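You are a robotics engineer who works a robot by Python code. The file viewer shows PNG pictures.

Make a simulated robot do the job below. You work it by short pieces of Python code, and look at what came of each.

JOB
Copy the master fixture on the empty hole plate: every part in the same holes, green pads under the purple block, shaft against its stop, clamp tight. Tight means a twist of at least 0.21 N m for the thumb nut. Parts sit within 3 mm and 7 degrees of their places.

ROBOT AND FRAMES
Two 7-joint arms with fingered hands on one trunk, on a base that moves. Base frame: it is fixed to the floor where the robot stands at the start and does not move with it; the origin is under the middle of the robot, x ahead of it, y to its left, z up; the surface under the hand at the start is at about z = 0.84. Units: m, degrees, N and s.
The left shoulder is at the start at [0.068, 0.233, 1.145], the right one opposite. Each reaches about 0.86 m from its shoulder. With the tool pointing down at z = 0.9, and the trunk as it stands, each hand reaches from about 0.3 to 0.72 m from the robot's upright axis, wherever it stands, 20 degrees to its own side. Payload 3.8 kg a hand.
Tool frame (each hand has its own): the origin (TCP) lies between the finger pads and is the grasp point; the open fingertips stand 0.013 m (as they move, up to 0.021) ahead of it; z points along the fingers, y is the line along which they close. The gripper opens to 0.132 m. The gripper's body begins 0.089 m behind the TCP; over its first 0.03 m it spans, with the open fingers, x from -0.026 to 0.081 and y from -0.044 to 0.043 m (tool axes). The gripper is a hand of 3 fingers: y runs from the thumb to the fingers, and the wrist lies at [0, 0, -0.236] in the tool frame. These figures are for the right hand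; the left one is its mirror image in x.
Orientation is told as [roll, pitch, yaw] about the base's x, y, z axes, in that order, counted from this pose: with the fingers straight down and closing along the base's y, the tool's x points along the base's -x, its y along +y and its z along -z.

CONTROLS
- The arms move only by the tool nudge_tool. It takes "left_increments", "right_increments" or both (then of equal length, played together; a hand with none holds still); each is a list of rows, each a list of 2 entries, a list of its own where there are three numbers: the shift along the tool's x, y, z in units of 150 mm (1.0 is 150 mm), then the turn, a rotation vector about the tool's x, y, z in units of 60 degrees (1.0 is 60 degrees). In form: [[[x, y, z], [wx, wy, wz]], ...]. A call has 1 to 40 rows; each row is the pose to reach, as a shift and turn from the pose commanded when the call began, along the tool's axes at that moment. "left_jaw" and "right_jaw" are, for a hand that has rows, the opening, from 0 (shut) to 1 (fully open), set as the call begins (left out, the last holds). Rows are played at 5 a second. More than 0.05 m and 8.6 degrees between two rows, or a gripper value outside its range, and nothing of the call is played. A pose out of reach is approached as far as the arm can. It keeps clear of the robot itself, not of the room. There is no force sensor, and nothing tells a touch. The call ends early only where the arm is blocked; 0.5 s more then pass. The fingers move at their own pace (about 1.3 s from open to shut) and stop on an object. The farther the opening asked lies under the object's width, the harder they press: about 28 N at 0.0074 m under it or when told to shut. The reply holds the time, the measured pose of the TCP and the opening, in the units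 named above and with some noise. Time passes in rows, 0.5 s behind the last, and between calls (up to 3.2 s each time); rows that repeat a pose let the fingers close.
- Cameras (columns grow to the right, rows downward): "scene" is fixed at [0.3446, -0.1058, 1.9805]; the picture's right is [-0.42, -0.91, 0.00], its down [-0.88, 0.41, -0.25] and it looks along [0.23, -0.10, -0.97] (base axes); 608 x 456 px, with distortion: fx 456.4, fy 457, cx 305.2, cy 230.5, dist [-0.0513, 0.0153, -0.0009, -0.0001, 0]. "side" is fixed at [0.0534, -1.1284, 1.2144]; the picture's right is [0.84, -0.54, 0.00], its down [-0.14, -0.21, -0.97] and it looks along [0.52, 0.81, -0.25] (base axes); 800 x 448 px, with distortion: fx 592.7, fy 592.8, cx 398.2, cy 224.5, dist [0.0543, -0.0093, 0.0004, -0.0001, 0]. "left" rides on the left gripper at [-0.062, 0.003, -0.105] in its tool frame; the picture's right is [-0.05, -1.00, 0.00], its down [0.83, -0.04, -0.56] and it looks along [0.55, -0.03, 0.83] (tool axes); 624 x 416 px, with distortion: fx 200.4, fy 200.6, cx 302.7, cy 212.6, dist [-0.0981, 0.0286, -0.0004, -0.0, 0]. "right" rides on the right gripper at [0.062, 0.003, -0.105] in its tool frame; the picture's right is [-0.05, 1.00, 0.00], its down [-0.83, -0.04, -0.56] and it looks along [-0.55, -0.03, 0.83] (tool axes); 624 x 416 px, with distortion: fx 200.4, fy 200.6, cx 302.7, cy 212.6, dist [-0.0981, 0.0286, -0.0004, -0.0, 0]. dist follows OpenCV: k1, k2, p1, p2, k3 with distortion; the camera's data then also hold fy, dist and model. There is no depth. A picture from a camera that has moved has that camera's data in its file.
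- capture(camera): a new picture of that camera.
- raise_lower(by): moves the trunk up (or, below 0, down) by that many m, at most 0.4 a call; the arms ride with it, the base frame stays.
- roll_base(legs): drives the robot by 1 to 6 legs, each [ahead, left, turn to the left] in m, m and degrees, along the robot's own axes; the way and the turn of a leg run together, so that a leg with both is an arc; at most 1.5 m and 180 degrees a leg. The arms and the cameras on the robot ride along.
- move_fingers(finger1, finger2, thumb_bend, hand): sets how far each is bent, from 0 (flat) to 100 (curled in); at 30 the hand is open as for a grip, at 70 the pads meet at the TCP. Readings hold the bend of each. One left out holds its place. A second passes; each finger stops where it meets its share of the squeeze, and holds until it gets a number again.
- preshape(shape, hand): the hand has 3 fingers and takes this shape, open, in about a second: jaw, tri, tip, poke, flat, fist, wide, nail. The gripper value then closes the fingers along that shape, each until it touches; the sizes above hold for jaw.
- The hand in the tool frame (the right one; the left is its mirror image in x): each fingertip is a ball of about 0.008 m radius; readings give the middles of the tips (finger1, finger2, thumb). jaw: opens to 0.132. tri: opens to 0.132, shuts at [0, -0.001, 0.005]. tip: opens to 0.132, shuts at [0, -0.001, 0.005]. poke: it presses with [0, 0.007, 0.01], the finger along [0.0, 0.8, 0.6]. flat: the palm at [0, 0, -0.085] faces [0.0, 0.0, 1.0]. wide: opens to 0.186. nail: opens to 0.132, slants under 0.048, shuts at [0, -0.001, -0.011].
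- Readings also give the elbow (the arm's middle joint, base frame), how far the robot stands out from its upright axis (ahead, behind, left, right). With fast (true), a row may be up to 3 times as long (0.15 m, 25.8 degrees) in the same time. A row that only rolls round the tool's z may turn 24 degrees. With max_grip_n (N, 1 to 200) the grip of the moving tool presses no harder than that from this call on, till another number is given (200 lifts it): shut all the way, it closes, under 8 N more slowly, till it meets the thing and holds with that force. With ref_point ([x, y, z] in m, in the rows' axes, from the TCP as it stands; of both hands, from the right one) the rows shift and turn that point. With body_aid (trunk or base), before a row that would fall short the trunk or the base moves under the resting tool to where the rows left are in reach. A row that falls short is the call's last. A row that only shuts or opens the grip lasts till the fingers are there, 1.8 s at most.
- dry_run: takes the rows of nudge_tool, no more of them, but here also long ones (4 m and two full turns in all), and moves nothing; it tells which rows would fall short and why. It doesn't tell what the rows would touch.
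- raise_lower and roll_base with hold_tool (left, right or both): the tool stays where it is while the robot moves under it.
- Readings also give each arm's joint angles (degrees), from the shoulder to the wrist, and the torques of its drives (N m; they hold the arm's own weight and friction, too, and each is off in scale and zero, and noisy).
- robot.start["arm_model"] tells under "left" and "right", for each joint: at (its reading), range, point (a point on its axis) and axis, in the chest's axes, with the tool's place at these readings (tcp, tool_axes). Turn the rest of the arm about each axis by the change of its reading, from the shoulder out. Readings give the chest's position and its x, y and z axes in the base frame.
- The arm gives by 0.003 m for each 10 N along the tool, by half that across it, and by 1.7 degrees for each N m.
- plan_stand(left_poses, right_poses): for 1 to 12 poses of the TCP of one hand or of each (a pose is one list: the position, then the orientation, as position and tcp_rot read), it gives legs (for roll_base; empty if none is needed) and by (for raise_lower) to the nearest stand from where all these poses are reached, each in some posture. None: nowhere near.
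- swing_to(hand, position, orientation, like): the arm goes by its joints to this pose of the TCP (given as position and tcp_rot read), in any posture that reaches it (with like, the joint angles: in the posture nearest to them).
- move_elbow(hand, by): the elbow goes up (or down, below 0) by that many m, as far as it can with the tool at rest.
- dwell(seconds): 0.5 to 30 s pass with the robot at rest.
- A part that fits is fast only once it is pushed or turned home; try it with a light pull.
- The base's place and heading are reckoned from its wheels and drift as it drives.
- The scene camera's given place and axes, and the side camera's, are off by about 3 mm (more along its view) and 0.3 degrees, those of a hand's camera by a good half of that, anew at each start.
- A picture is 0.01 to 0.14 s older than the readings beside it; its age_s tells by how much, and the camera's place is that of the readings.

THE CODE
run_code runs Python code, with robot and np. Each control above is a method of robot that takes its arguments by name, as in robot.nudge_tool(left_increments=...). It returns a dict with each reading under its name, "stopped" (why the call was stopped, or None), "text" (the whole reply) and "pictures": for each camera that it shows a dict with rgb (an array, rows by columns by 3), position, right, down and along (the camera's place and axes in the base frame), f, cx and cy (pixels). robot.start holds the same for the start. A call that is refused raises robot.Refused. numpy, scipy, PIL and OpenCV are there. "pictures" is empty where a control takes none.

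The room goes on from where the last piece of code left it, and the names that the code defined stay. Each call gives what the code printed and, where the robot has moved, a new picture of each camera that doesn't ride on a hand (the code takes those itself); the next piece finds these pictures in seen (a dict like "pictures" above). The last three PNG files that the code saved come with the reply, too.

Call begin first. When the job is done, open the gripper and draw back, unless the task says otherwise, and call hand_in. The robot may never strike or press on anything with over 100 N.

Request:
begin()

```text
The code runs in /workdir/runs/start0.
time_s: 0.0
left_position: [0.5281, 0.1562, 1.0652]
left_tcp_rot: [0.0, 0.0, 0.1]
left_opening: 0.1317
left_shape: jaw
left_bend: [30.0, 30.0, 30.0]
left_fingertips: [[-0.0116, 0.0743, 0.0037], [0.0119, 0.0739, 0.0049], [0.0004, -0.0752, 0.0037]]
left_joint angles: [126.2, 60.5, -84.7, 86.7, -68.2, 94.5, -36.3]
left_joint torques: [16.04, 3.5, 5.59, -1.92, 0.03, 0.09, 0.09]
left_elbow: [0.3319, 0.3788, 1.267]
right_position: [0.4174, -0.2879, 1.0647]
right_tcp_rot: [0.0, -0.1, 0.0]
right_opening: 0.1317
right_shape: jaw
right_bend: [30.0, 30.0, 30.0]
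right_fingertips: [[0.0122, 0.074, 0.0049], [-0.012, 0.0737, 0.0055], [0.0003, -0.0749, 0.004]]
right_joint angles: [-8.0, 137.4, 38.5, 106.0, 130.5, -79.6, -52.7]
right_joint torques: [8.93, 5.28, 5.2, -4.07, 0.12, 0.02, -0.04]
right_elbow: [0.1661, -0.448, 1.3363]
trunk travel left (down, up): [-0.425, 0.057]
robot x, y, heading: [0.0004, -0.0003, -0.3]
stands out: [0.615, 0.28, 0.451, 0.529]
chest position: [0.0235, 0.0006, 1.1284]
chest axes: [[0.9395, 0.0, -0.3425], [0.0, 1.0, 0.0], [0.3425, 0.0, 0.9395]]
at 0 s; pictures: scene, side
```

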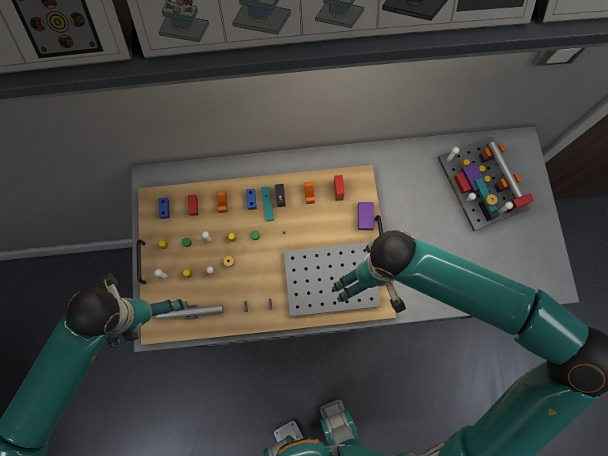

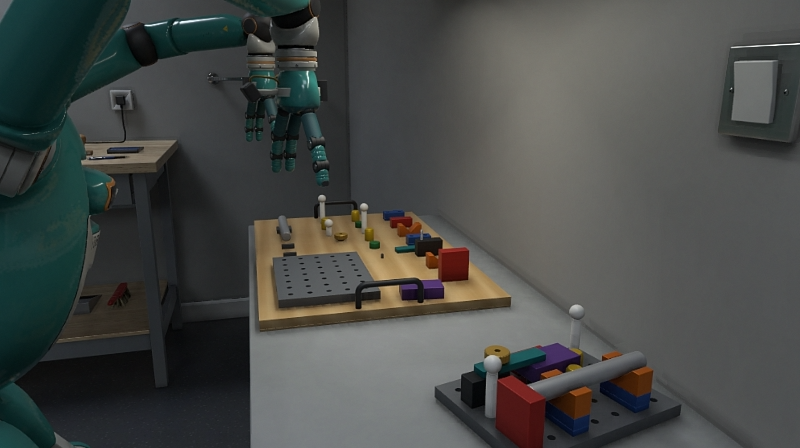

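```python
import numpy as np, cv2, json
from PIL import Image
print(robot.start.keys())
for k,v in robot.start.items():
    if k not in ('pictures','text'): print(k, v)
p=robot.start['pictures']
for k in p: print(k,{a:b for a,b in p[k].items() if a!='rgb'})
def save(im,name,crop=None,s=1):
    a=im['rgb'] if isinstance(im,dict) else im
    if crop: a=a[crop[1]:crop[3],crop[0]:crop[2]]
    if s!=1: a=cv2.resize(a,None,fx=s,fy=s,interpolation=cv2.INTER_CUBIC)
    Image.fromarray(a).save(name)
save(p['scene'],'a.png',(120,150,420,360),4)
save(p['scene'],'b.png',(420,120,560,250),7)
save(p['side'],'c.png',(220,170,720,448),3)
```

```text
dict_keys(['stopped', 'text', 'time_s', 'left_position', 'left_tcp_rot', 'left_opening', 'left_shape', 'left_bend', 'left_fingertips', 'left_joint angles', 'left_joint torques', 'left_elbow', 'right_position', 'right_tcp_rot', 'right_opening', 'right_shape', 'right_bend', 'right_fingertips', 'right_joint angles', 'right_joint torques', 'right_elbow', 'trunk travel left (down, up)', 'robot x, y, heading', 'stands out', 'chest position', 'chest axes', 'pictures', 'arm_model'])
stopped None
time_s 0.0
left_position [0.5281, 0.1562, 1.0652]
left_tcp_rot [0.0, 0.0, 0.1]
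left_opening 0.1317
left_shape jaw
left_bend [30.0, 30.0, 30.0]
left_fingertips [[-0.0116, 0.0743, 0.0037], [0.0119, 0.0739, 0.0049], [0.0004, -0.0752, 0.0037]]
left_joint angles [126.2, 60.5, -84.7, 86.7, -68.2, 94.5, -36.3]
left_joint torques [16.04, 3.5, 5.59, -1.92, 0.03, 0.09, 0.09]
left_elbow [0.3319, 0.3788, 1.267]
right_position [0.4174, -0.2879, 1.0647]
right_tcp_rot [0.0, -0.1, 0.0]
right_opening 0.1317
right_shape jaw
right_bend [30.0, 30.0, 30.0]
right_fingertips [[0.0122, 0.074, 0.0049], [-0.012, 0.0737, 0.0055], [0.0003, -0.0749, 0.004]]
right_joint angles [-8.0, 137.4, 38.5, 106.0, 130.5, -79.6, -52.7]
right_joint torques [8.93, 5.28, 5.2, -4.07, 0.12, 0.02, -0.04]
right_elbow [0.1661, -0.448, 1.3363]
trunk travel left (down, up) [-0.425, 0.057]
robot x, y, heading [0.0004, -0.0003, -0.3]
stands out [0.615, 0.28, 0.451, 0.529]
chest position [0.0235, 0.0006, 1.1284]
chest axes [[0.9395, 0.0, -0.3425], [0.0, 1.0, 0.0], [0.3425, 0.0, 0.9395]]
arm_model {'left': {'at': [126.16, 60.45, -84.66, 86.74, -68.17, 94.49, -36.33], 'range': [[-66.0, 170.0], [-23.0, 147.0], [-147.0, 147.0], [2.0, 144.0], [-164.0, 164.0], [-115.0, 115.0], [-172.0, 172.0]], 'point': [[0.02, 0.1739, 0.0], [0.0365, 0.2333, 0.031], [0.0933, 0.2844, 0.0903], [0.2407, 0.3788, 0.2358], [0.3076, 0.3194, 0.2798], [0.4146, 0.157, 0.3358], [0.4334, 0.1569, 0.2841]], 'axis': [[0.0, -0.9553, -0.2955], [-0.5901, -0.2386, 0.7713], [-0.5879, -0.5278, -0.613], [0.639, 0.1617, -0.752], [-0.5287, 0.8025, -0.2766], [0.7563, 0.5933, 0.2757], [-0.3428, 0.0004, 0.9394]], 'slides': [False, False, False, False, False, False, False], 'tcp': [0.4956, 0.1569, 0.1138], 'tool_axes': [[-0.9394, -0.0011, -0.3428], [-0.0009, 1.0, -0.0007], [0.3428, -0.0004, -0.9394]]}, 'right': {'at': [-7.96, 137.42, 38.47, 105.99, 130.47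, -79.59, -52.75], 'range': [[-66.0, 170.0], [-23.0, 147.0], [-147.0, 147.0], [2.0, 144.0], [-164.0, 164.0], [-115.0, 115.0], [-172.0, 172.0]], 'point': [[0.02, -0.1739, 0.0], [0.0172, -0.2429, 0.0002], [0.0239, -0.3084, 0.071], [0.0648, -0.4489, 0.2453], [0.1497, -0.4081, 0.2781], [0.3111, -0.2877, 0.2981], [0.3299, -0.2877, 0.2464]], 'axis': [[0.0, -0.9553, 0.2955], [-0.9904, 0.0409, 0.1322], [0.0697, -0.6781, 0.7317], [-0.5225, 0.6, 0.6058], [0.7977, 0.5949, 0.0988], [0.5682, -0.7963, 0.2074], [0.3429, 0.0, -0.9394]], 'slides': [False, False, False, False, False, False, False], 'tcp': [0.3921, -0.2877, 0.0761], 'tool_axes': [[-0.9394, 0.0006, -0.3429], [0.0005, 1.0, 0.0002], [0.3429, 0.0, -0.9394]]}}
scene {'position': array([ 0.3446, -0.1058,  1.9805]), 'right': array([-0.4199, -0.9076,  0.    ]), 'down': array([-0.8789,  0.4067, -0.2494]), 'along': array([ 0.2264, -0.1047, -0.9684]), 'f': 456.4, 'cx': 305.2, 'cy': 230.5, 'fy': 457.0, 'dist': array([-0.0513,  0.0153, -0.0009, -0.0001,  0.    ]), 'model': 'radial', 'age_s': 0.123}
right {'position': array([ 0.3564, -0.2835,  1.1706]), 'right': array([5.200e-02, 9.986e-01, 8.000e-04]), 'down': array([ 0.8303, -0.0437,  0.5556]), 'along': array([ 0.5548, -0.0283, -0.8314]), 'f': 200.4, 'cx': 302.7, 'cy': 212.6, 'fy': 200.6, 'dist': array([-0.0981,  0.0286, -0.0004, -0.    ,  0.    ]), 'model': 'radial', 'age_s': 0.096}
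left {'position': array([0.5893, 0.1601, 1.1718]), 'right': array([ 5.280e-02, -9.986e-01,  1.000e-04]), 'down': array([-0.8307, -0.0439,  0.555 ]), 'along': array([-0.5543, -0.0294, -0.8319]), 'f': 200.4, 'cx': 302.7, 'cy': 212.6, 'fy': 200.6, 'dist': array([-0.0981,  0.0286, -0.0004, -0.    ,  0.    ]), 'model': 'radial', 'age_s': 0.11}
side {'position': array([ 0.0534, -1.1284,  1.2144]), 'right': array([ 0.8401, -0.5424,  0.    ]), 'down': array([-0.1371, -0.2123, -0.9675]), 'along': array([ 0.5248,  0.8128, -0.2527]), 'f': 592.7, 'cx': 398.2, 'cy': 224.5, 'fy': 592.8, 'dist': array([ 0.0543, -0.0093,  0.0004, -0.0001,  0.    ]), 'model': 'radial', 'age_s': 0.123}
at 0 s; pictures: a.png, b.png, c.png
```

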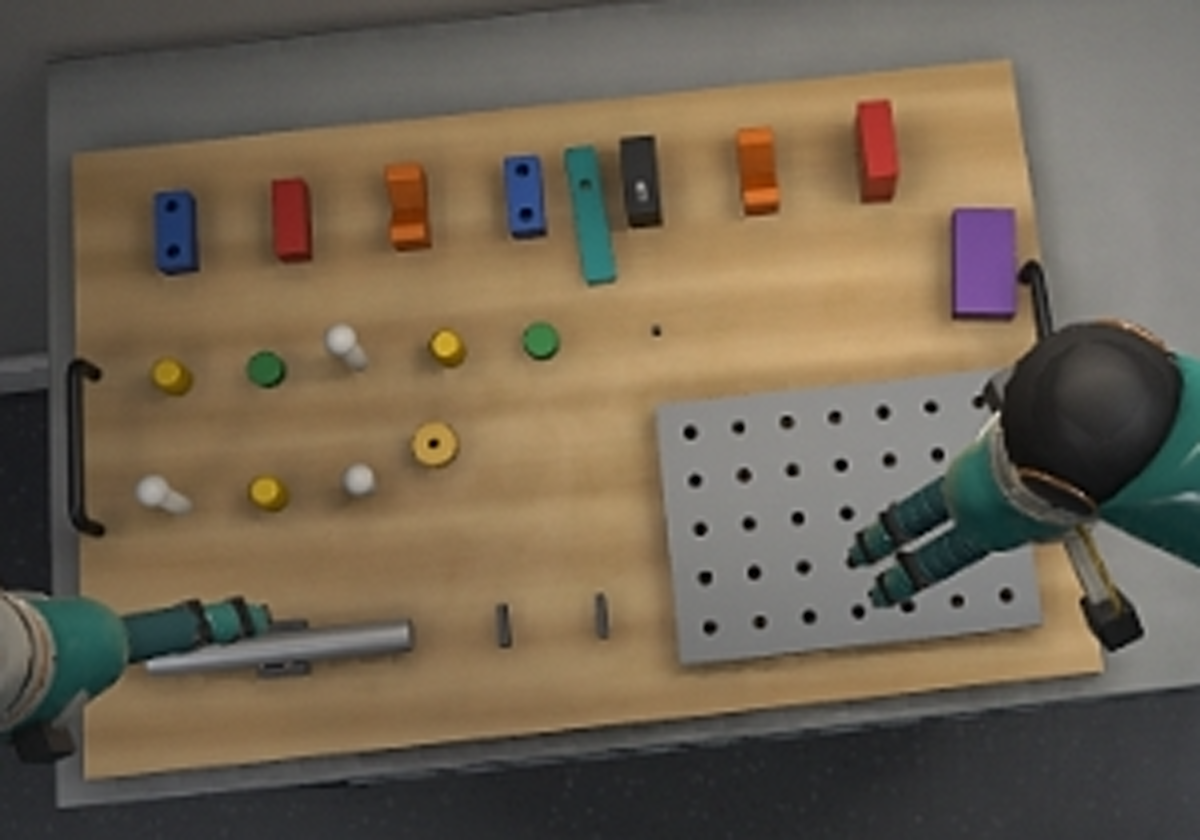

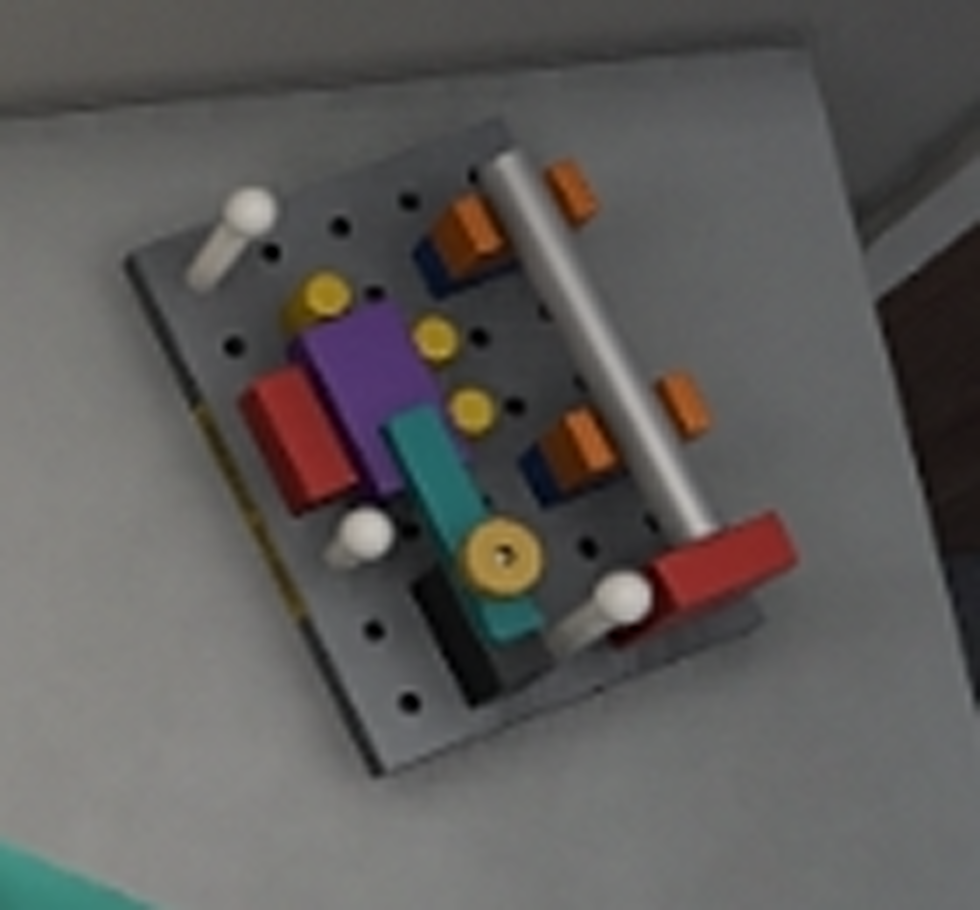

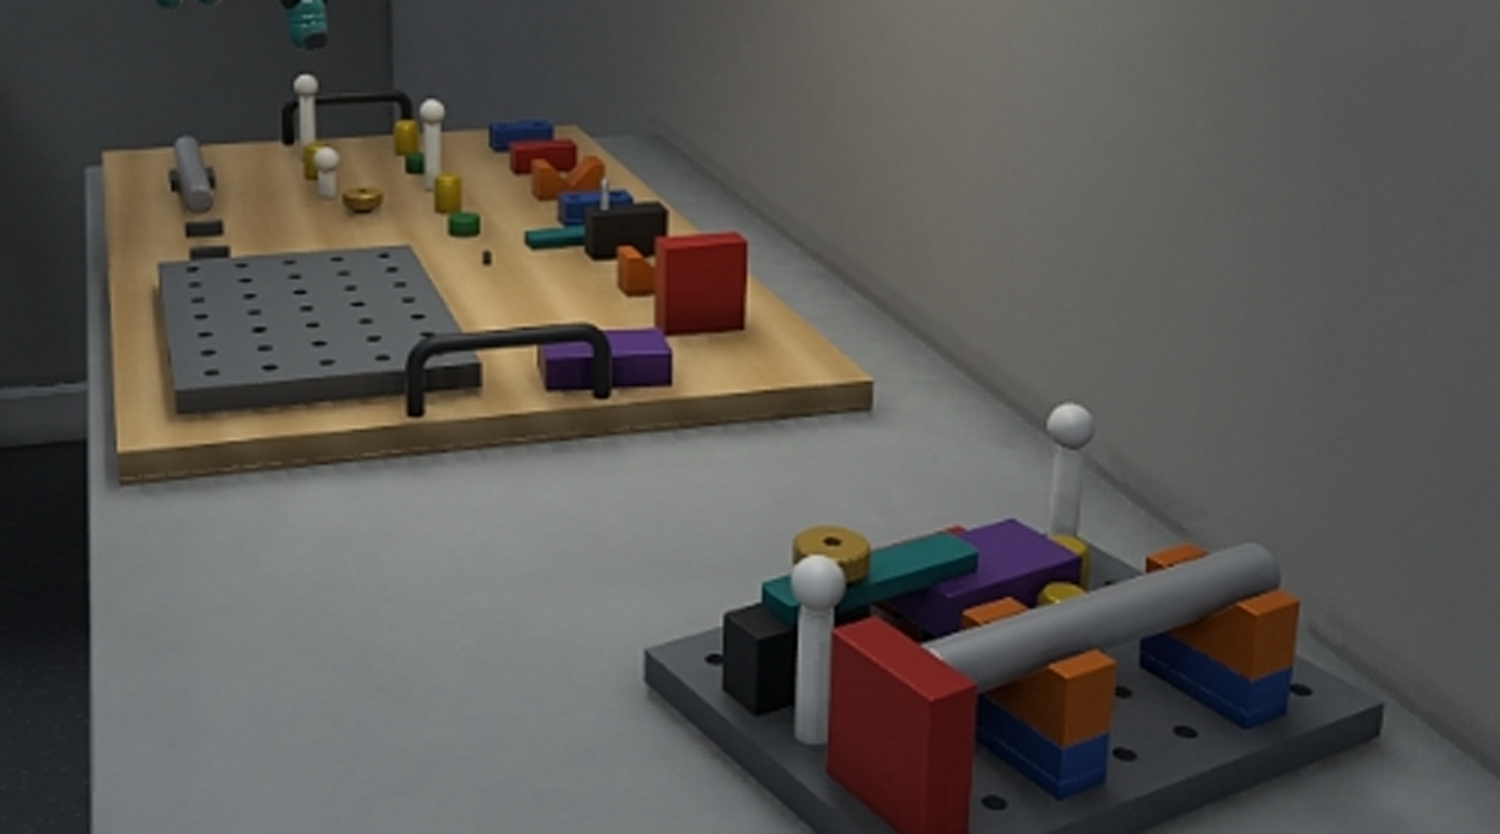

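```python
from scipy.spatial.transform import Rotation as Rot
import time
def K_(c): return np.array([[c['f'],0,c['cx']],[0,c.get('fy',c['f']),c['cy']],[0,0,1.]])
def Rc(c):
    M=np.array([c['right'],c['down'],c['along']]).T
    u,s,vt=np.linalg.svd(M); return u@vt
def ray(c,uv):
    uv=np.array(uv,float).reshape(-1,1,2)
    n=cv2.undistortPointsIter(uv,K_(c),np.array(c['dist'],float),None,None,(cv2.TERM_CRITERIA_COUNT|cv2.TERM_CRITERIA_EPS,100,1e-10)).reshape(-1,2)
    d=np.c_[n,np.ones(len(n))]@Rc(c).T
    return d/np.linalg.norm(d,axis=1)[:,None]
def hit(c,uv,z):
    d=ray(c,uv); p=np.array(c['position'])
    o=p+d*((z-p[2])/d[:,2])[:,None]
    return o[0] if np.ndim(uv)==1 else o
def proj(c,P):
    P1=np.array(P,float).reshape(-1,3)
    q=(P1-np.array(c['position']))@Rc(c)
    uv,_=cv2.projectPoints(q,np.zeros(3),np.zeros(3),K_(c),np.array(c['dist'],float))
    uv=uv.reshape(-1,2)
    return uv[0] if np.ndim(P)==1 else uv
def tri(obs):
    A=np.zeros((3,3));b=np.zeros(3)
    for c,uv in obs:
        d=ray(c,uv)[0];M=np.eye(3)-np.outer(d,d);A+=M;b+=M@np.array(c['position'])
    P=np.linalg.solve(A,b)
    return P,[np.round(proj(c,P)-uv,2) for c,uv in obs]
np.set_printoptions(precision=4,suppress=True,linewidth=160)
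save(p['right'],'a.png',None,2)
save(p['left'],'b.png',None,2)
save(p['scene'],'c.png',(0,0,608,90),3)
sc=p['scene']; sd=p['side']
for uv in [(139,188),(373,165),(395,318),(141,344),(284,252),(290,315),(380,306),(438,157),(474,230),(529,209),(492,137),(132,166),(535,126),(134,351),(578,303)]:
    print(uv,hit(sc,uv,0.84))
```

```text
(139, 188) [0.9027 0.1235 0.84  ]
(373, 165) [ 0.6993 -0.4704  0.84  ]
(395, 318) [ 0.3158 -0.3368  0.84  ]
(141, 344) [0.5198 0.256  0.84  ]
(284, 252) [ 0.5826 -0.1563  0.84  ]
(290, 315) [ 0.4317 -0.1047  0.84  ]
(380, 306) [ 0.3578 -0.3165  0.84  ]
(438, 157) [ 0.6463 -0.6415  0.84  ]
(474, 230) [ 0.428  -0.6278  0.84  ]
(529, 209) [ 0.4157 -0.7906  0.84  ]
(492, 137) [ 0.6359 -0.8072  0.84  ]
(132, 166) [0.9703 0.1199 0.84  ]
(535, 126) [ 0.6145 -0.9356  0.84  ]
(134, 351) [0.5112 0.2776 0.84  ]
(578, 303) [ 0.1505 -0.7745  0.84  ]
at 0 s; pictures: a.png, b.png, c.png
```

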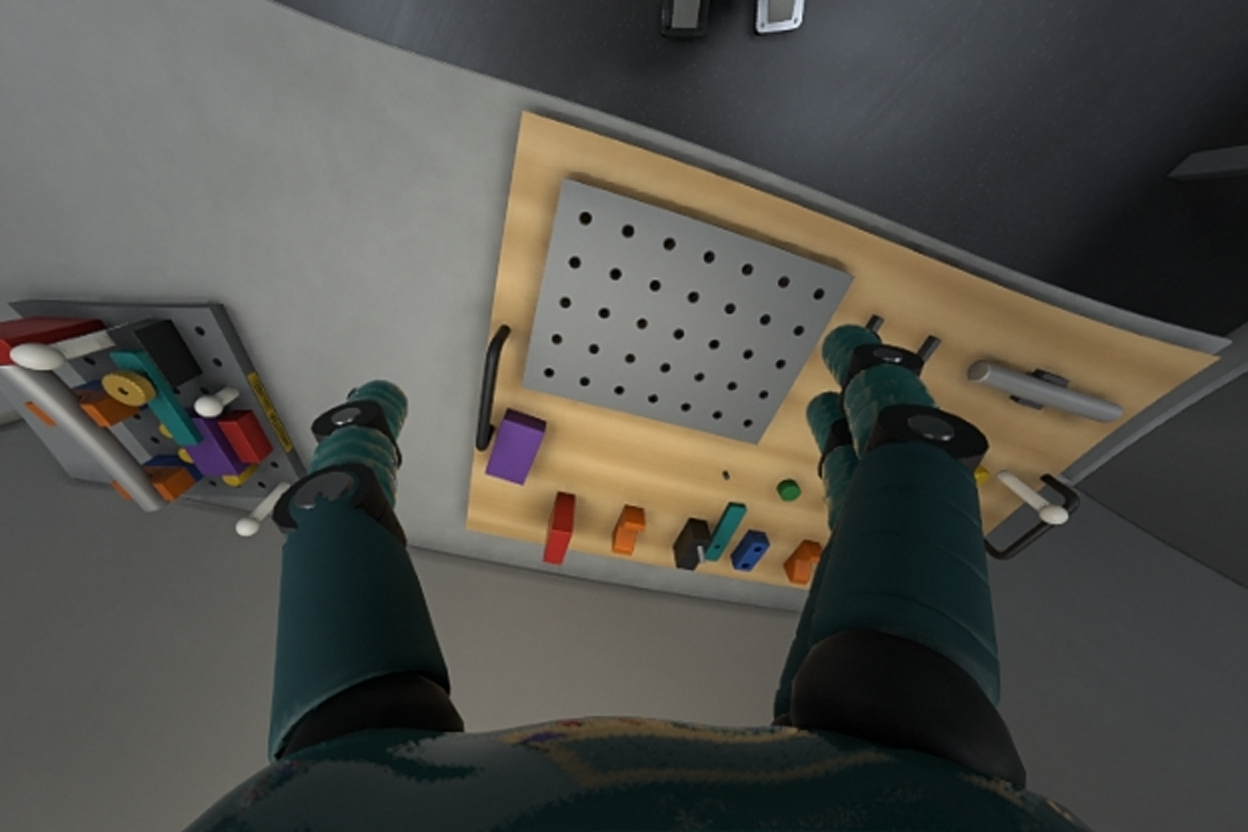

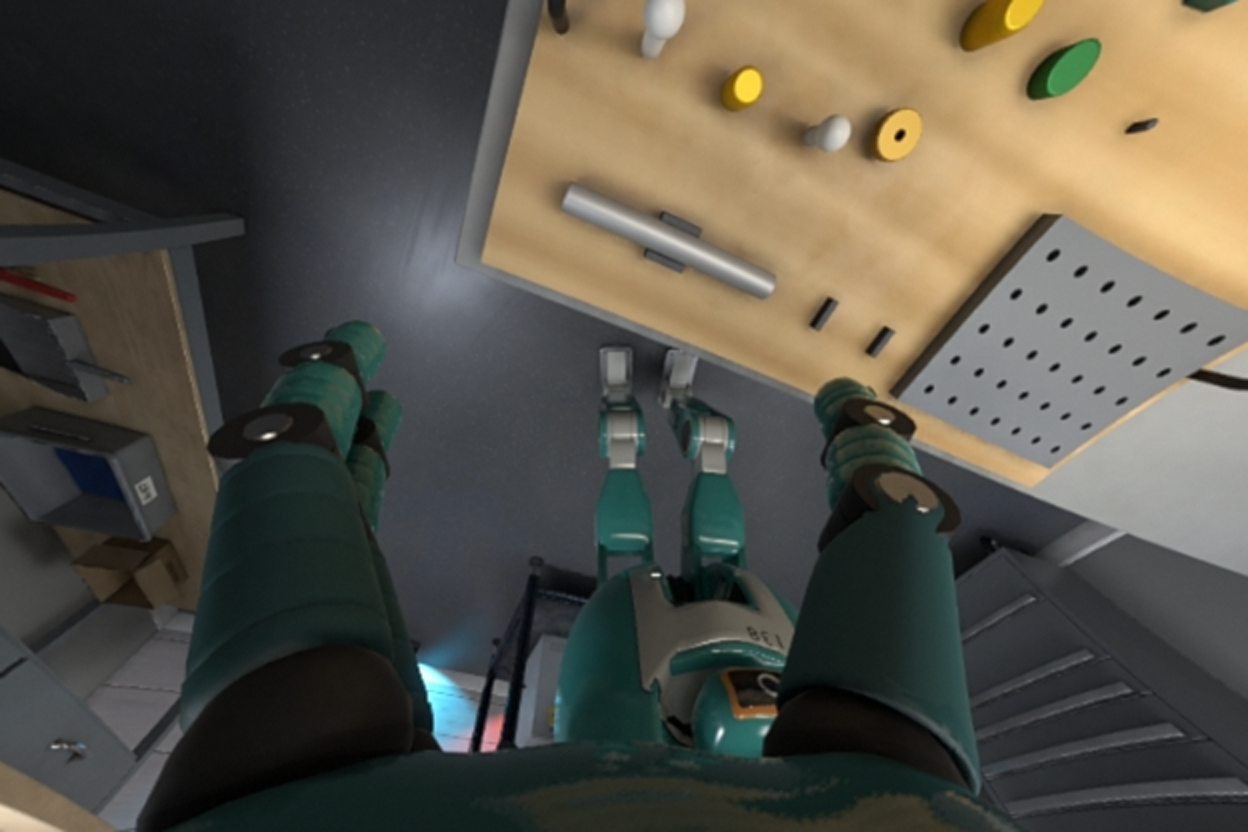

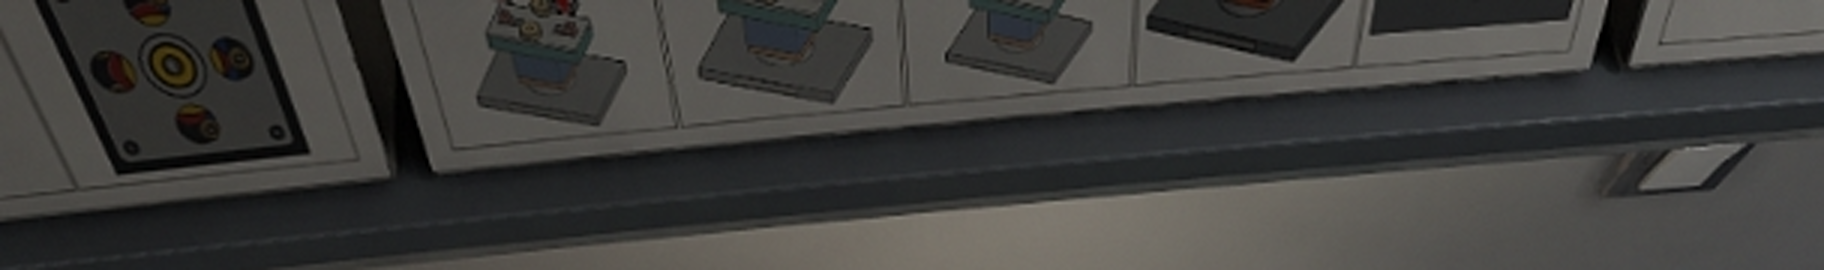

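```python
R0=np.diag([-1.,1,-1])
def Rof(rpy): return Rot.from_euler('xyz',rpy,degrees=True).as_matrix()@R0
def rpyof(R): return Rot.from_matrix(R@R0.T).as_euler('xyz',degrees=True)
last=dict(robot.start)
CMD={h:(np.array(last[h+'_position']),Rof(last[h+'_tcp_rot'])) for h in('left','right')}
def upd(r):
    global last
    for k,v in r.items():
        last[k]=v
    return r
def pose(h): return np.array(last[h+'_position']),Rof(last[h+'_tcp_rot'])
def sync(h=None):
    for hh in ([h] if h else ['left','right']): CMD[hh]=pose(hh)
def rows_for(h,poses):
    p0,Ra=CMD[h]
    return [[list(map(float,Ra.T@(np.array(p)-p0)/0.15)),list(map(float,np.degrees(Rot.from_matrix(Ra.T@R).as_rotvec())/60))] for p,R in poses]
def interp(a,b,step=0.03,ang=7.5,nmin=1):
    (p0,Ra),(p1,Rb)=a,b
    rv=Rot.from_matrix(Ra.T@Rb).as_rotvec()
    n=max(nmin,int(np.ceil(np.linalg.norm(p1-p0)/step-1e-9)),int(np.ceil(np.degrees(np.linalg.norm(rv))/ang-1e-9)))
    return [(p0+(p1-p0)*i/n,Ra@Rot.from_rotvec(rv*i/n).as_matrix()) for i in range(1,n+1)]
def asR(o,h):
    if o is None: return CMD[h][1]
    o=np.array(o,float)
    if o.ndim==0: return Rof([0,0,float(o)])
    return o if o.shape==(3,3) else Rof(o)
def dry(h,p,o=None):
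    r=robot.dry_run(**{h+'_increments':rows_for(h,[(np.array(p,float),asR(o,h))])})
    return r['text']
print(dry('right',[0.40,-0.58,1.02],[0,0,-40]))
print(dry('right',[0.50,-0.70,1.02],[0,0,-40]))
print(dry('right',[0.66,-0.38,0.87],[0,0,-20]))
print(dry('right',[0.82,0.08,0.87],[0,0,-20]))
print(dry('left',[0.82,0.08,0.87],[0,0,-20]))
r=robot.plan_stand(right_poses=[[0.82,0.08,0.87,0,0,-20],[0.66,-0.38,0.87,0,0,-20],[0.37,-0.3,0.87,0,0,-20]])
print(r['text'])
```

```text
every row is in reach
right fingertips at the last pose, as now bent (base frame): [[0.438, -0.515, 1.016], [0.457, -0.531, 1.016], [0.352, -0.637, 1.017]]
right hand would fall short: row 1 (row 1: joint 2 at its end (1 is at the shoulder); short by 0.06 m and 5.0 degrees; no clear posture reaches the last pose from here; it does with the base 0.0 m ahead and -0.1 to the left; it does with the tool turned by [3.0, -30.0, 0.0] degrees about the base axes; with body_aid the robot looks for a place from which the rows are in reach)
right fingertips at the last pose, as now bent (base frame): [[0.538, -0.635, 1.016], [0.557, -0.651, 1.015], [0.452, -0.757, 1.017]]
right hand would fall short: row 1 (row 1: joint 1, 2 at its end (1 is at the shoulder); short by 0.129 m and 8.0 degrees; another posture of the arm reaches the last pose; with body_aid the robot looks for a place from which the rows are in reach)
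right fingertips at the last pose, as now bent (base frame): [[0.674, -0.306, 0.865], [0.697, -0.315, 0.865], [0.634, -0.45, 0.866]]
right hand would fall short: row 1 (row 1: joint 2 at its end (1 is at the shoulder); short by 0.472 m and 16.0 degrees; no clear posture reaches the last pose from here; it does with the base 0.212 m ahead and 0.212 to the left; with body_aid the robot looks for a place from which the rows are in reach)
right fingertips at the last pose, as now bent (base frame): [[0.834, 0.154, 0.865], [0.857, 0.145, 0.865], [0.794, 0.01, 0.866]]
left hand would fall short: row 1 (row 1: the arm is stretched; short by 0.175 m and 10.0 degrees; no clear posture reaches the last pose from here; it does with the base 0.2 m ahead and 0.0 to the left; with body_aid the robot looks for a place from which the rows are in reach)
left fingertips at the last pose, as now bent (base frame): [[0.856, 0.146, 0.865], [0.834, 0.154, 0.865], [0.794, 0.01, 0.866]]
legs: [[0.15, 0.15, 0.0], [0.0, 0.0, 30.0]]
by: -0.1
at 0 s; pictures: scene, side
```

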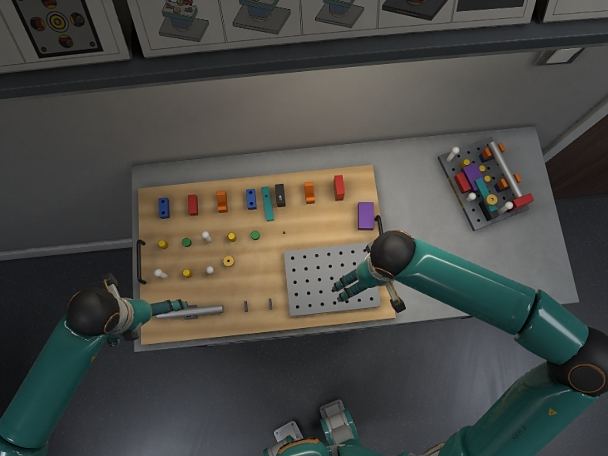

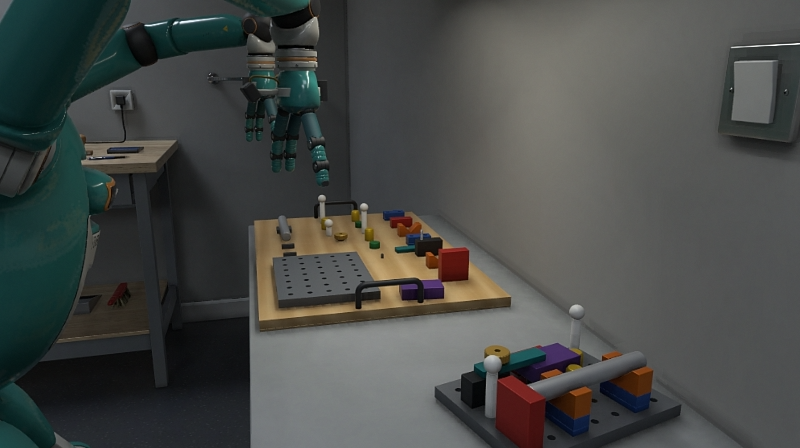

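```python
def play(h,poses,jaw=None,quiet=False,**kw):
    r=None
    for i in range(0,len(poses),40):
        ch=poses[i:i+40]
        a={h+'_increments':rows_for(h,ch)}
        if jaw is not None and i==0: a[h+'_jaw']=float(jaw)
        a.update(kw)
        r=upd(robot.nudge_tool(**a))
        CMD[h]=(np.array(ch[-1][0],float),ch[-1][1])
        if r['stopped'] or 'short' in r['text']:
            print('!!',r['stopped'],[l for l in r['text'].split('\n') if 'short' in l or 'block' in l]); sync(h); break
    if not quiet: rep(h)
    return r
def rep(h):
    p,R=pose(h)
    print(h,'t',last['time_s'],'pos',p,'rot',last[h+'_tcp_rot'],'err mm',np.round((p-CMD[h][0])*1000,1),'open',last[h+'_opening'],'q',last[h+'_joint angles'])
def go(h,p=None,o=None,step=0.03,ang=7.5,jaw=None,hold=0,d=None,**kw):
    p=CMD[h][0].copy() if p is None else np.array(p,float)
    if d is not None: p=p+np.array(d,float)
    ps=interp(CMD[h],(p,asR(o,h)),step,ang)
    return play(h,ps+[ps[-1]]*hold,jaw=jaw,**kw)
PICS={}
def cap(cam,name=None):
    r=robot.capture(camera=cam); upd({k:v for k,v in r.items() if k not in('pictures',)})
    c=r['pictures'][cam]
    if name: PICS[name]=c
    return c
PICS['scene0']=sc;PICS['side0']=sd;PICS['r0']=p['right'];PICS['l0']=p['left']
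r=go('right',[0.40,-0.58,1.02],[0,0,-45],hold=1)
print(r['text'])
c=cap('right','m1'); save(c,'a.png',None,2)
```

```text
right t 2.6 pos [ 0.3994 -0.5804  1.0202] rot [0.1, 0.1, -45.1] err mm [-0.6 -0.4  0.2] open 0.1317 q [2.4, 108.0, 22.4, 80.8, 106.3, -96.3, -46.2]
time_s: 2.6
left_position: [0.5281, 0.1564, 1.0652]
left_tcp_rot: [0.0, 0.0, 0.1]
left_opening: 0.1317
left_shape: jaw
left_bend: [30.0, 30.0, 30.0]
left_fingertips: [[-0.0116, 0.0743, 0.0037], [0.0119, 0.0739, 0.0049], [0.0004, -0.0752, 0.0037]]
left_joint angles: [126.2, 60.5, -84.7, 86.7, -68.2, 94.5, -36.3]
left_joint torques: [16.49, 2.12, 4.85, -1.53, 0.05, 0.03, 0.03]
left_elbow: [0.3319, 0.3788, 1.267]
right_position: [0.3994, -0.5804, 1.0202]
right_tcp_rot: [0.1, 0.1, -45.1]
right_opening: 0.1317
right_shape: jaw
right_bend: [30.0, 30.0, 30.0]
right_fingertips: [[0.0122, 0.074, 0.0049], [-0.012, 0.0737, 0.0055], [0.0003, -0.0749, 0.004]]
right_joint angles: [2.4, 108.0, 22.4, 80.8, 106.3, -96.3, -46.2]
right_joint torques: [6.18, 13.98, 6.63, -1.67, 0.06, 0.04, 0.03]
right_elbow: [0.108, -0.5449, 1.2138]
right joints allow a turn about the tool's z of: [210.0, -120.0]
trunk travel left (down, up): [-0.425, 0.057]
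robot x, y, heading: [0.0004, -0.0003, -0.3]
stands out: [0.615, 0.28, 0.451, 0.648]
chest position: [0.0235, 0.0008, 1.1284]
chest axes: [[0.9395, 0.0, -0.3425], [0.0, 1.0, -0.0001], [0.3425, 0.0001, 0.9395]]
at 3 s; pictures: scene, side, a.png
```

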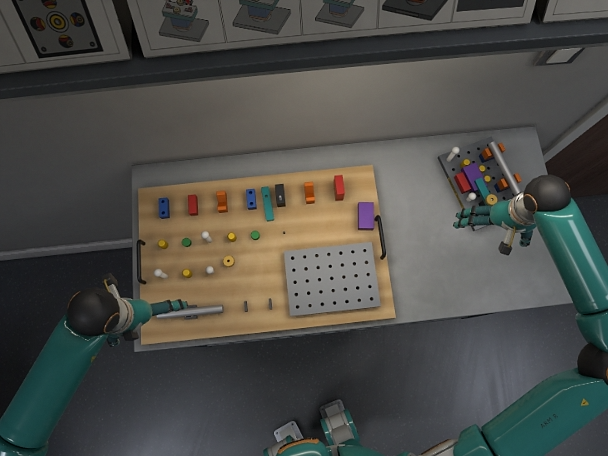

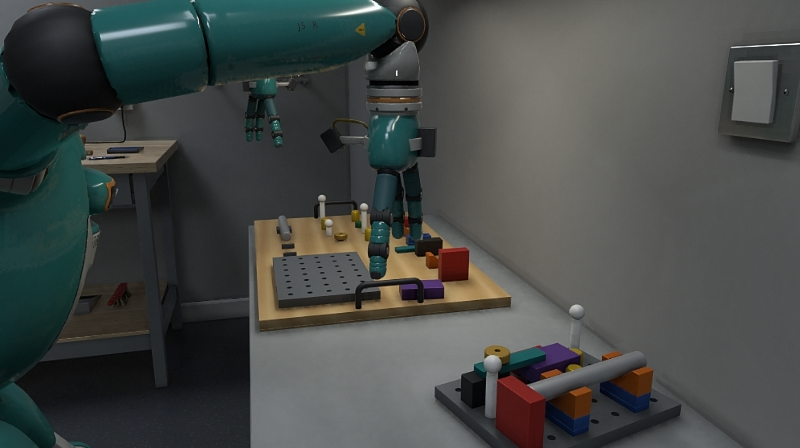

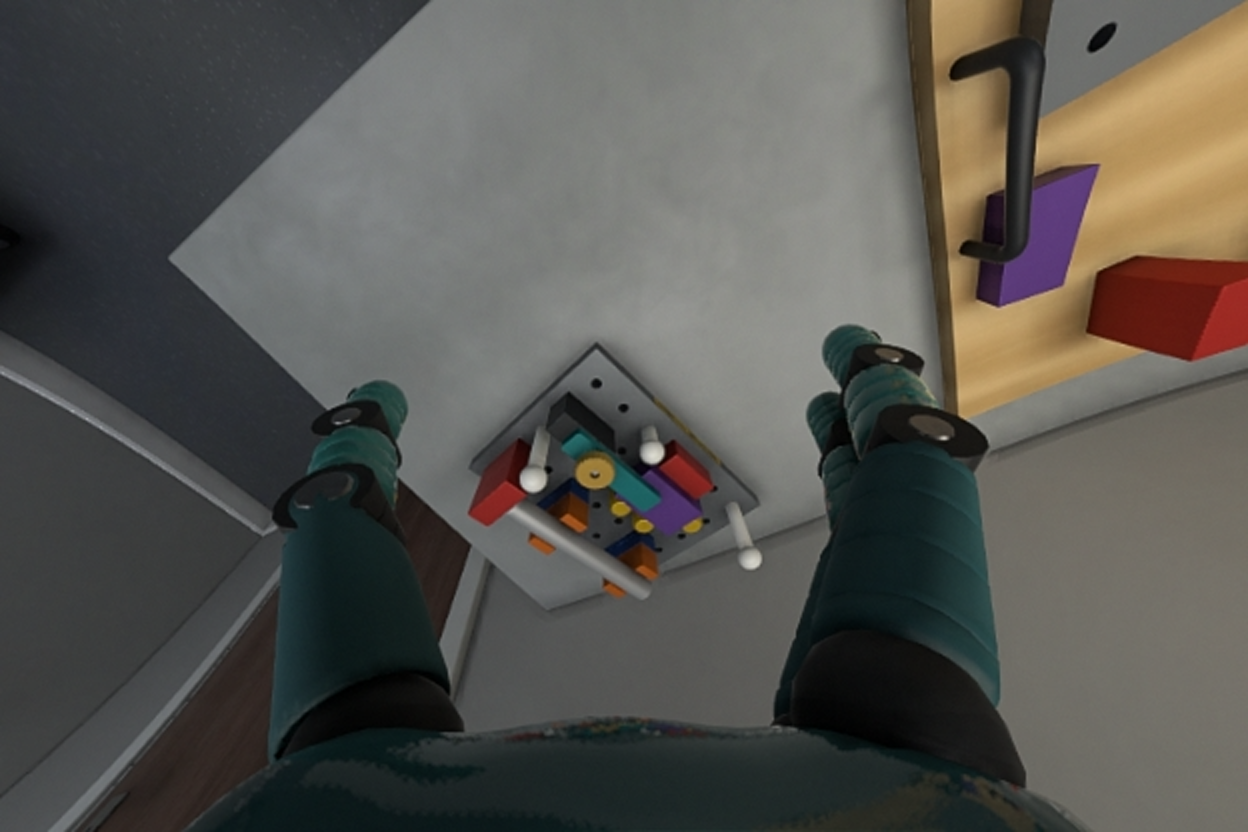

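```python
PICS['scene1']=seen['scene'];PICS['side1']=seen['side']
# heights of master's tall posts
print(tri([(sc,(420+251/7,120+212/7)),(sd,(220+1069/3,170+426/3)),(PICS['m1'],(750/2,558/2))]))
print(tri([(sc,(420+623/7,120+597/7)),(sd,(220+818/3,170+582/3)),(PICS['m1'],(533/2,478/2))]))
for pp,o in [([0.50,-0.66,0.99],[0,-15,-45]),([0.53,-0.74,0.99],[0,-25,-50]),([0.53,-0.70,0.98],[0,-20,-90]),([0.53,-0.60,0.95],[0,-30,-90]),([0.55,-0.72,0.98],[0,-10,-45])]:
    print(pp,o,dry('right',pp,o).split('\n')[0])
```

```text
(array([ 0.6261, -0.6572,  0.9167]), [array([-0.2 , -1.14]), array([-0.98, -1.45]), array([-1.67, -1.59])])
(array([ 0.4429, -0.7057,  0.9158]), [array([-0.11, -1.14]), array([-0.95, -0.27]), array([-0.96, -1.19])])
[0.5, -0.66, 0.99] [0, -15, -45] every row is in reach
[0.53, -0.74, 0.99] [0, -25, -50] every row is in reach
[0.53, -0.7, 0.98] [0, -20, -90] every row is in reach
[0.53, -0.6, 0.95] [0, -30, -90] every row is in reach
[0.55, -0.72, 0.98] [0, -10, -45] right hand would fall short: row 1 (row 1: the arm is stretched; short by 0.032 m and 1.0 degrees; no clear posture reaches the last pose from here; it does with the base 0.071 m ahead and -0.071 to the left; it does with the tool turned by [0.0, -30.0, 4.0] degrees about the base axes; with body_aid the robot looks for a place from which the rows are in reach)
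at 3 s; pictures: scene, side
```

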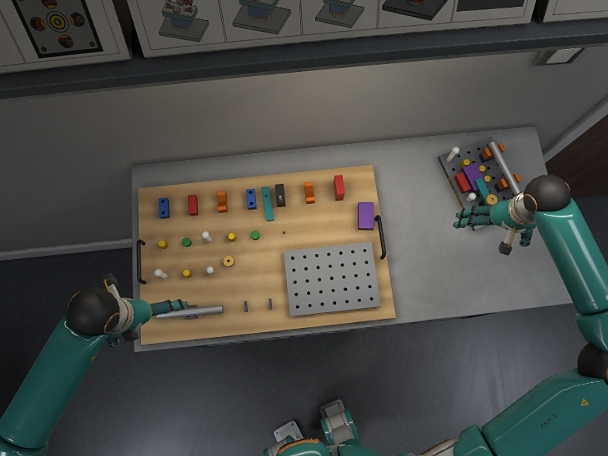

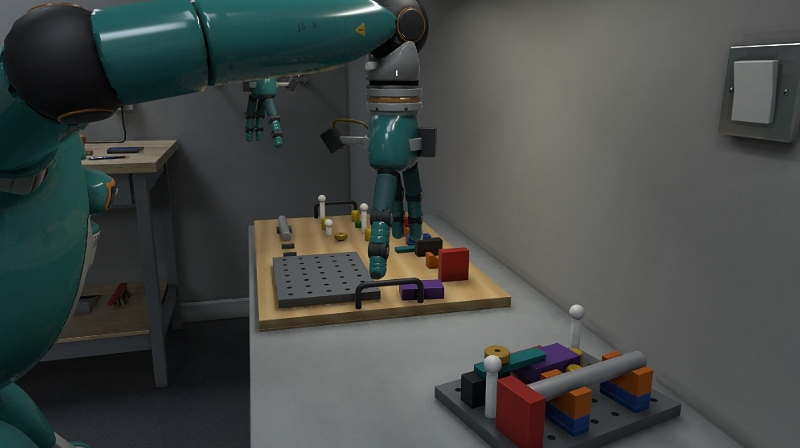

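```python
go('right',[0.50,-0.66,0.99],[0,-15,-45])
go('right',[0.54,-0.74,0.975],[0,-22,-55],hold=2)
c=cap('right','m2'); save(c,'a.png',None,2)
go('right',[0.53,-0.70,0.97],[0,-22,-90],hold=2)
c=cap('right','m3'); save(c,'b.png',None,2)
```

```text
right t 4.2 pos [ 0.5012 -0.6598  0.9893] rot [0.3, -14.6, -45.3] err mm [ 1.2  0.2 -0.7] open 0.1317 q [-34.9, 131.0, 23.1, 56.4, 130.9, -63.7, -64.3]
!! None ['right hand out of reach, approached as far as the arm can: row 4 (row 4: joint 1, 2 at its end (1 is at the shoulder); short by 0.017 m and 2.0 degrees)']
right t 5.4 pos [ 0.5318 -0.726   0.978 ] rot [-0.2, -20.7, -52.9] err mm [0. 0. 0.] open 0.1317 q [-67.6, 143.2, 34.4, 19.2, 149.1, -66.5, -74.0]
!! None ['right hand out of reach, approached as far as the arm can: row 5 (row 5: joint 1, 2 at its end (1 is at the shoulder); short by 0.004 m and 7.0 degrees)']
right t 6.6 pos [ 0.5308 -0.7038  0.9711] rot [0.4, -22.2, -83.0] err mm [0. 0. 0.] open 0.1317 q [-65.2, 146.5, 37.1, 23.4, 133.4, -70.5, -34.8]
at 7 s; pictures: scene, side, a.png, b.png
```

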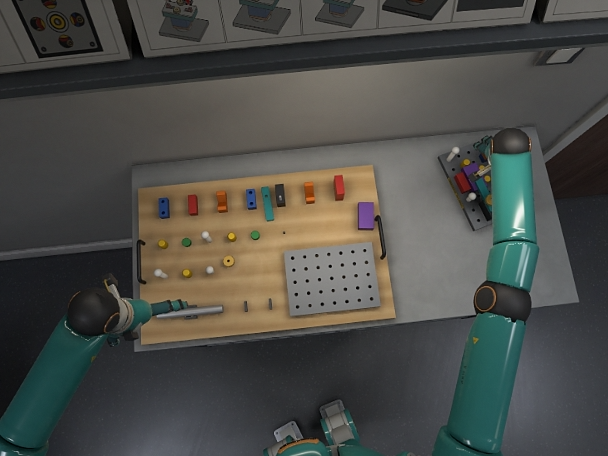

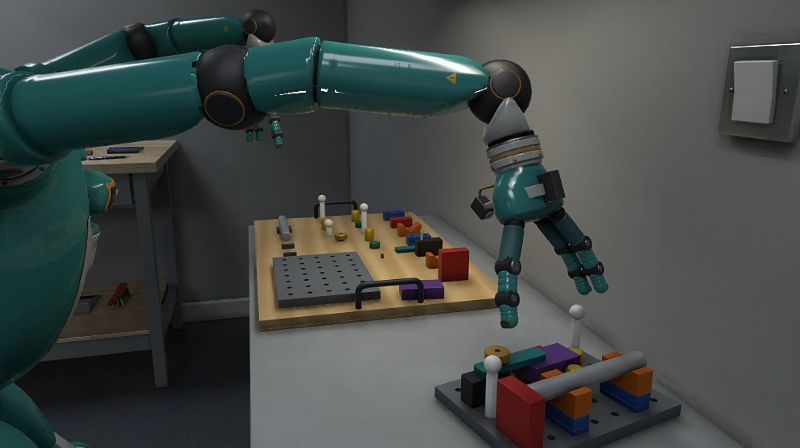

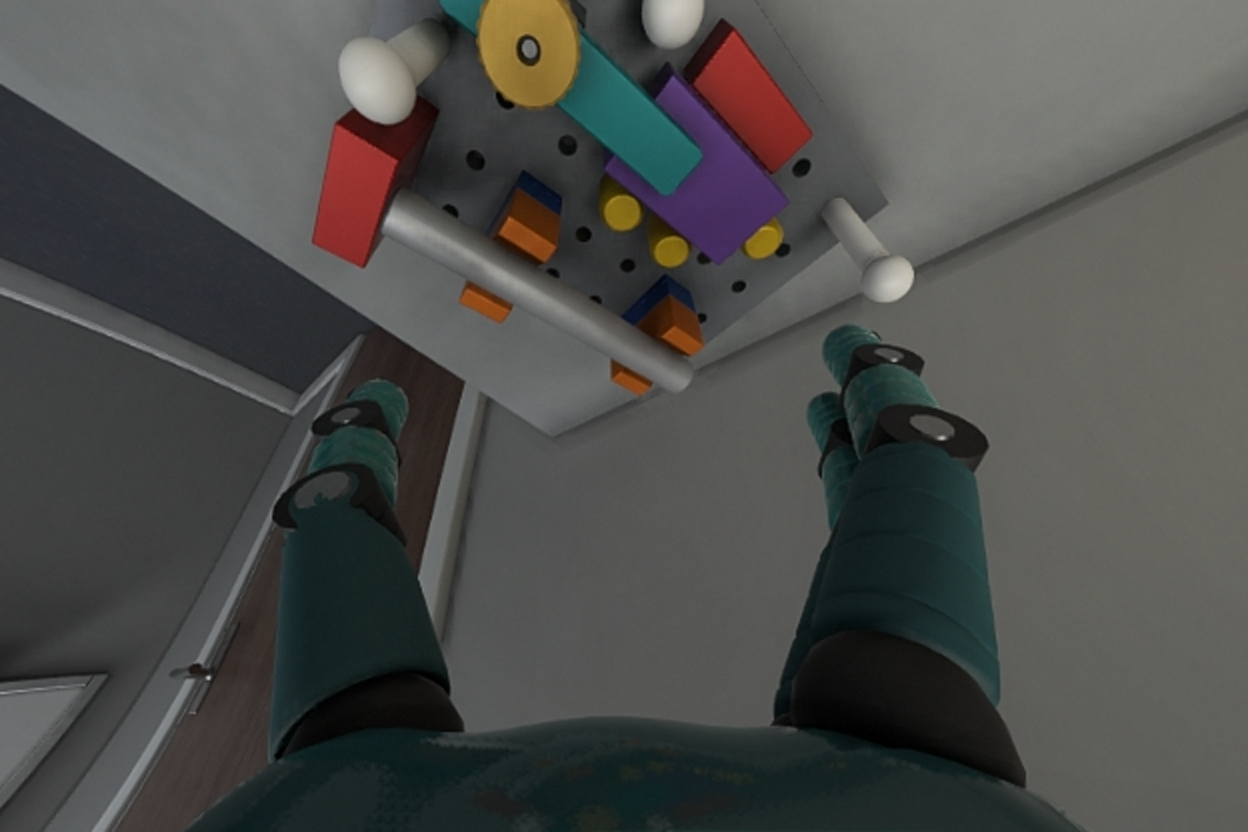

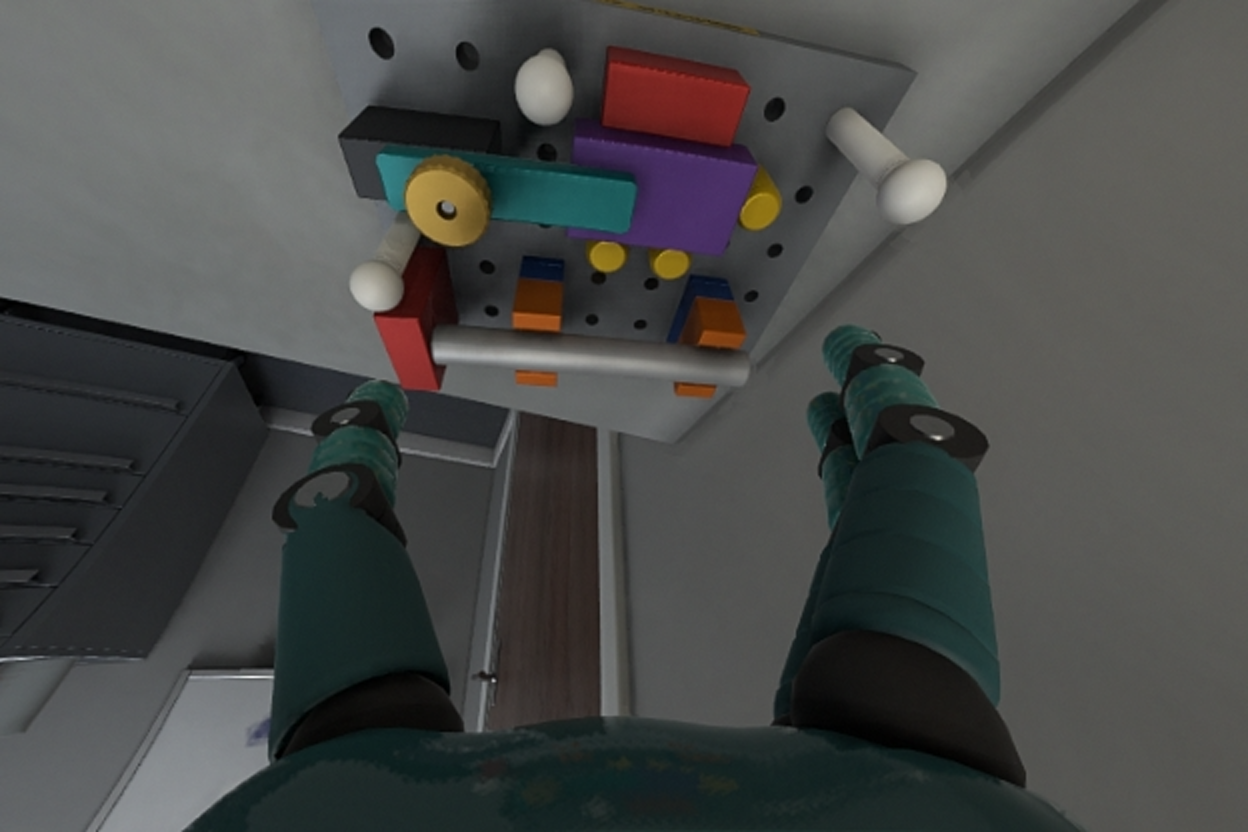

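```python
go('right',[0.50,-0.62,0.99],[0,-15,-85])
go('right',[0.50,-0.57,0.92],[0,-12,-88],hold=2)
c=cap('right','m4'); save(c,'a.png',(150,60,480,330),4)
save(PICS['side0'],'b.png',(430,290,690,448),5)
```

```text
right t 7.8 pos [ 0.4994 -0.6187  0.9908] rot [-0.1, -14.8, -84.7] err mm [-0.6  1.3  0.8] open 0.1317 q [-37.6, 135.5, 30.0, 59.4, 121.0, -72.4, -14.6]
right t 9.0 pos [ 0.4986 -0.5704  0.9204] rot [-0.3, -11.8, -87.5] err mm [-1.4 -0.4  0.4] open 0.1317 q [-42.6, 137.1, 30.4, 69.0, 122.4, -64.0, -3.6]
at 9 s; pictures: scene, side, a.png, b.png
```

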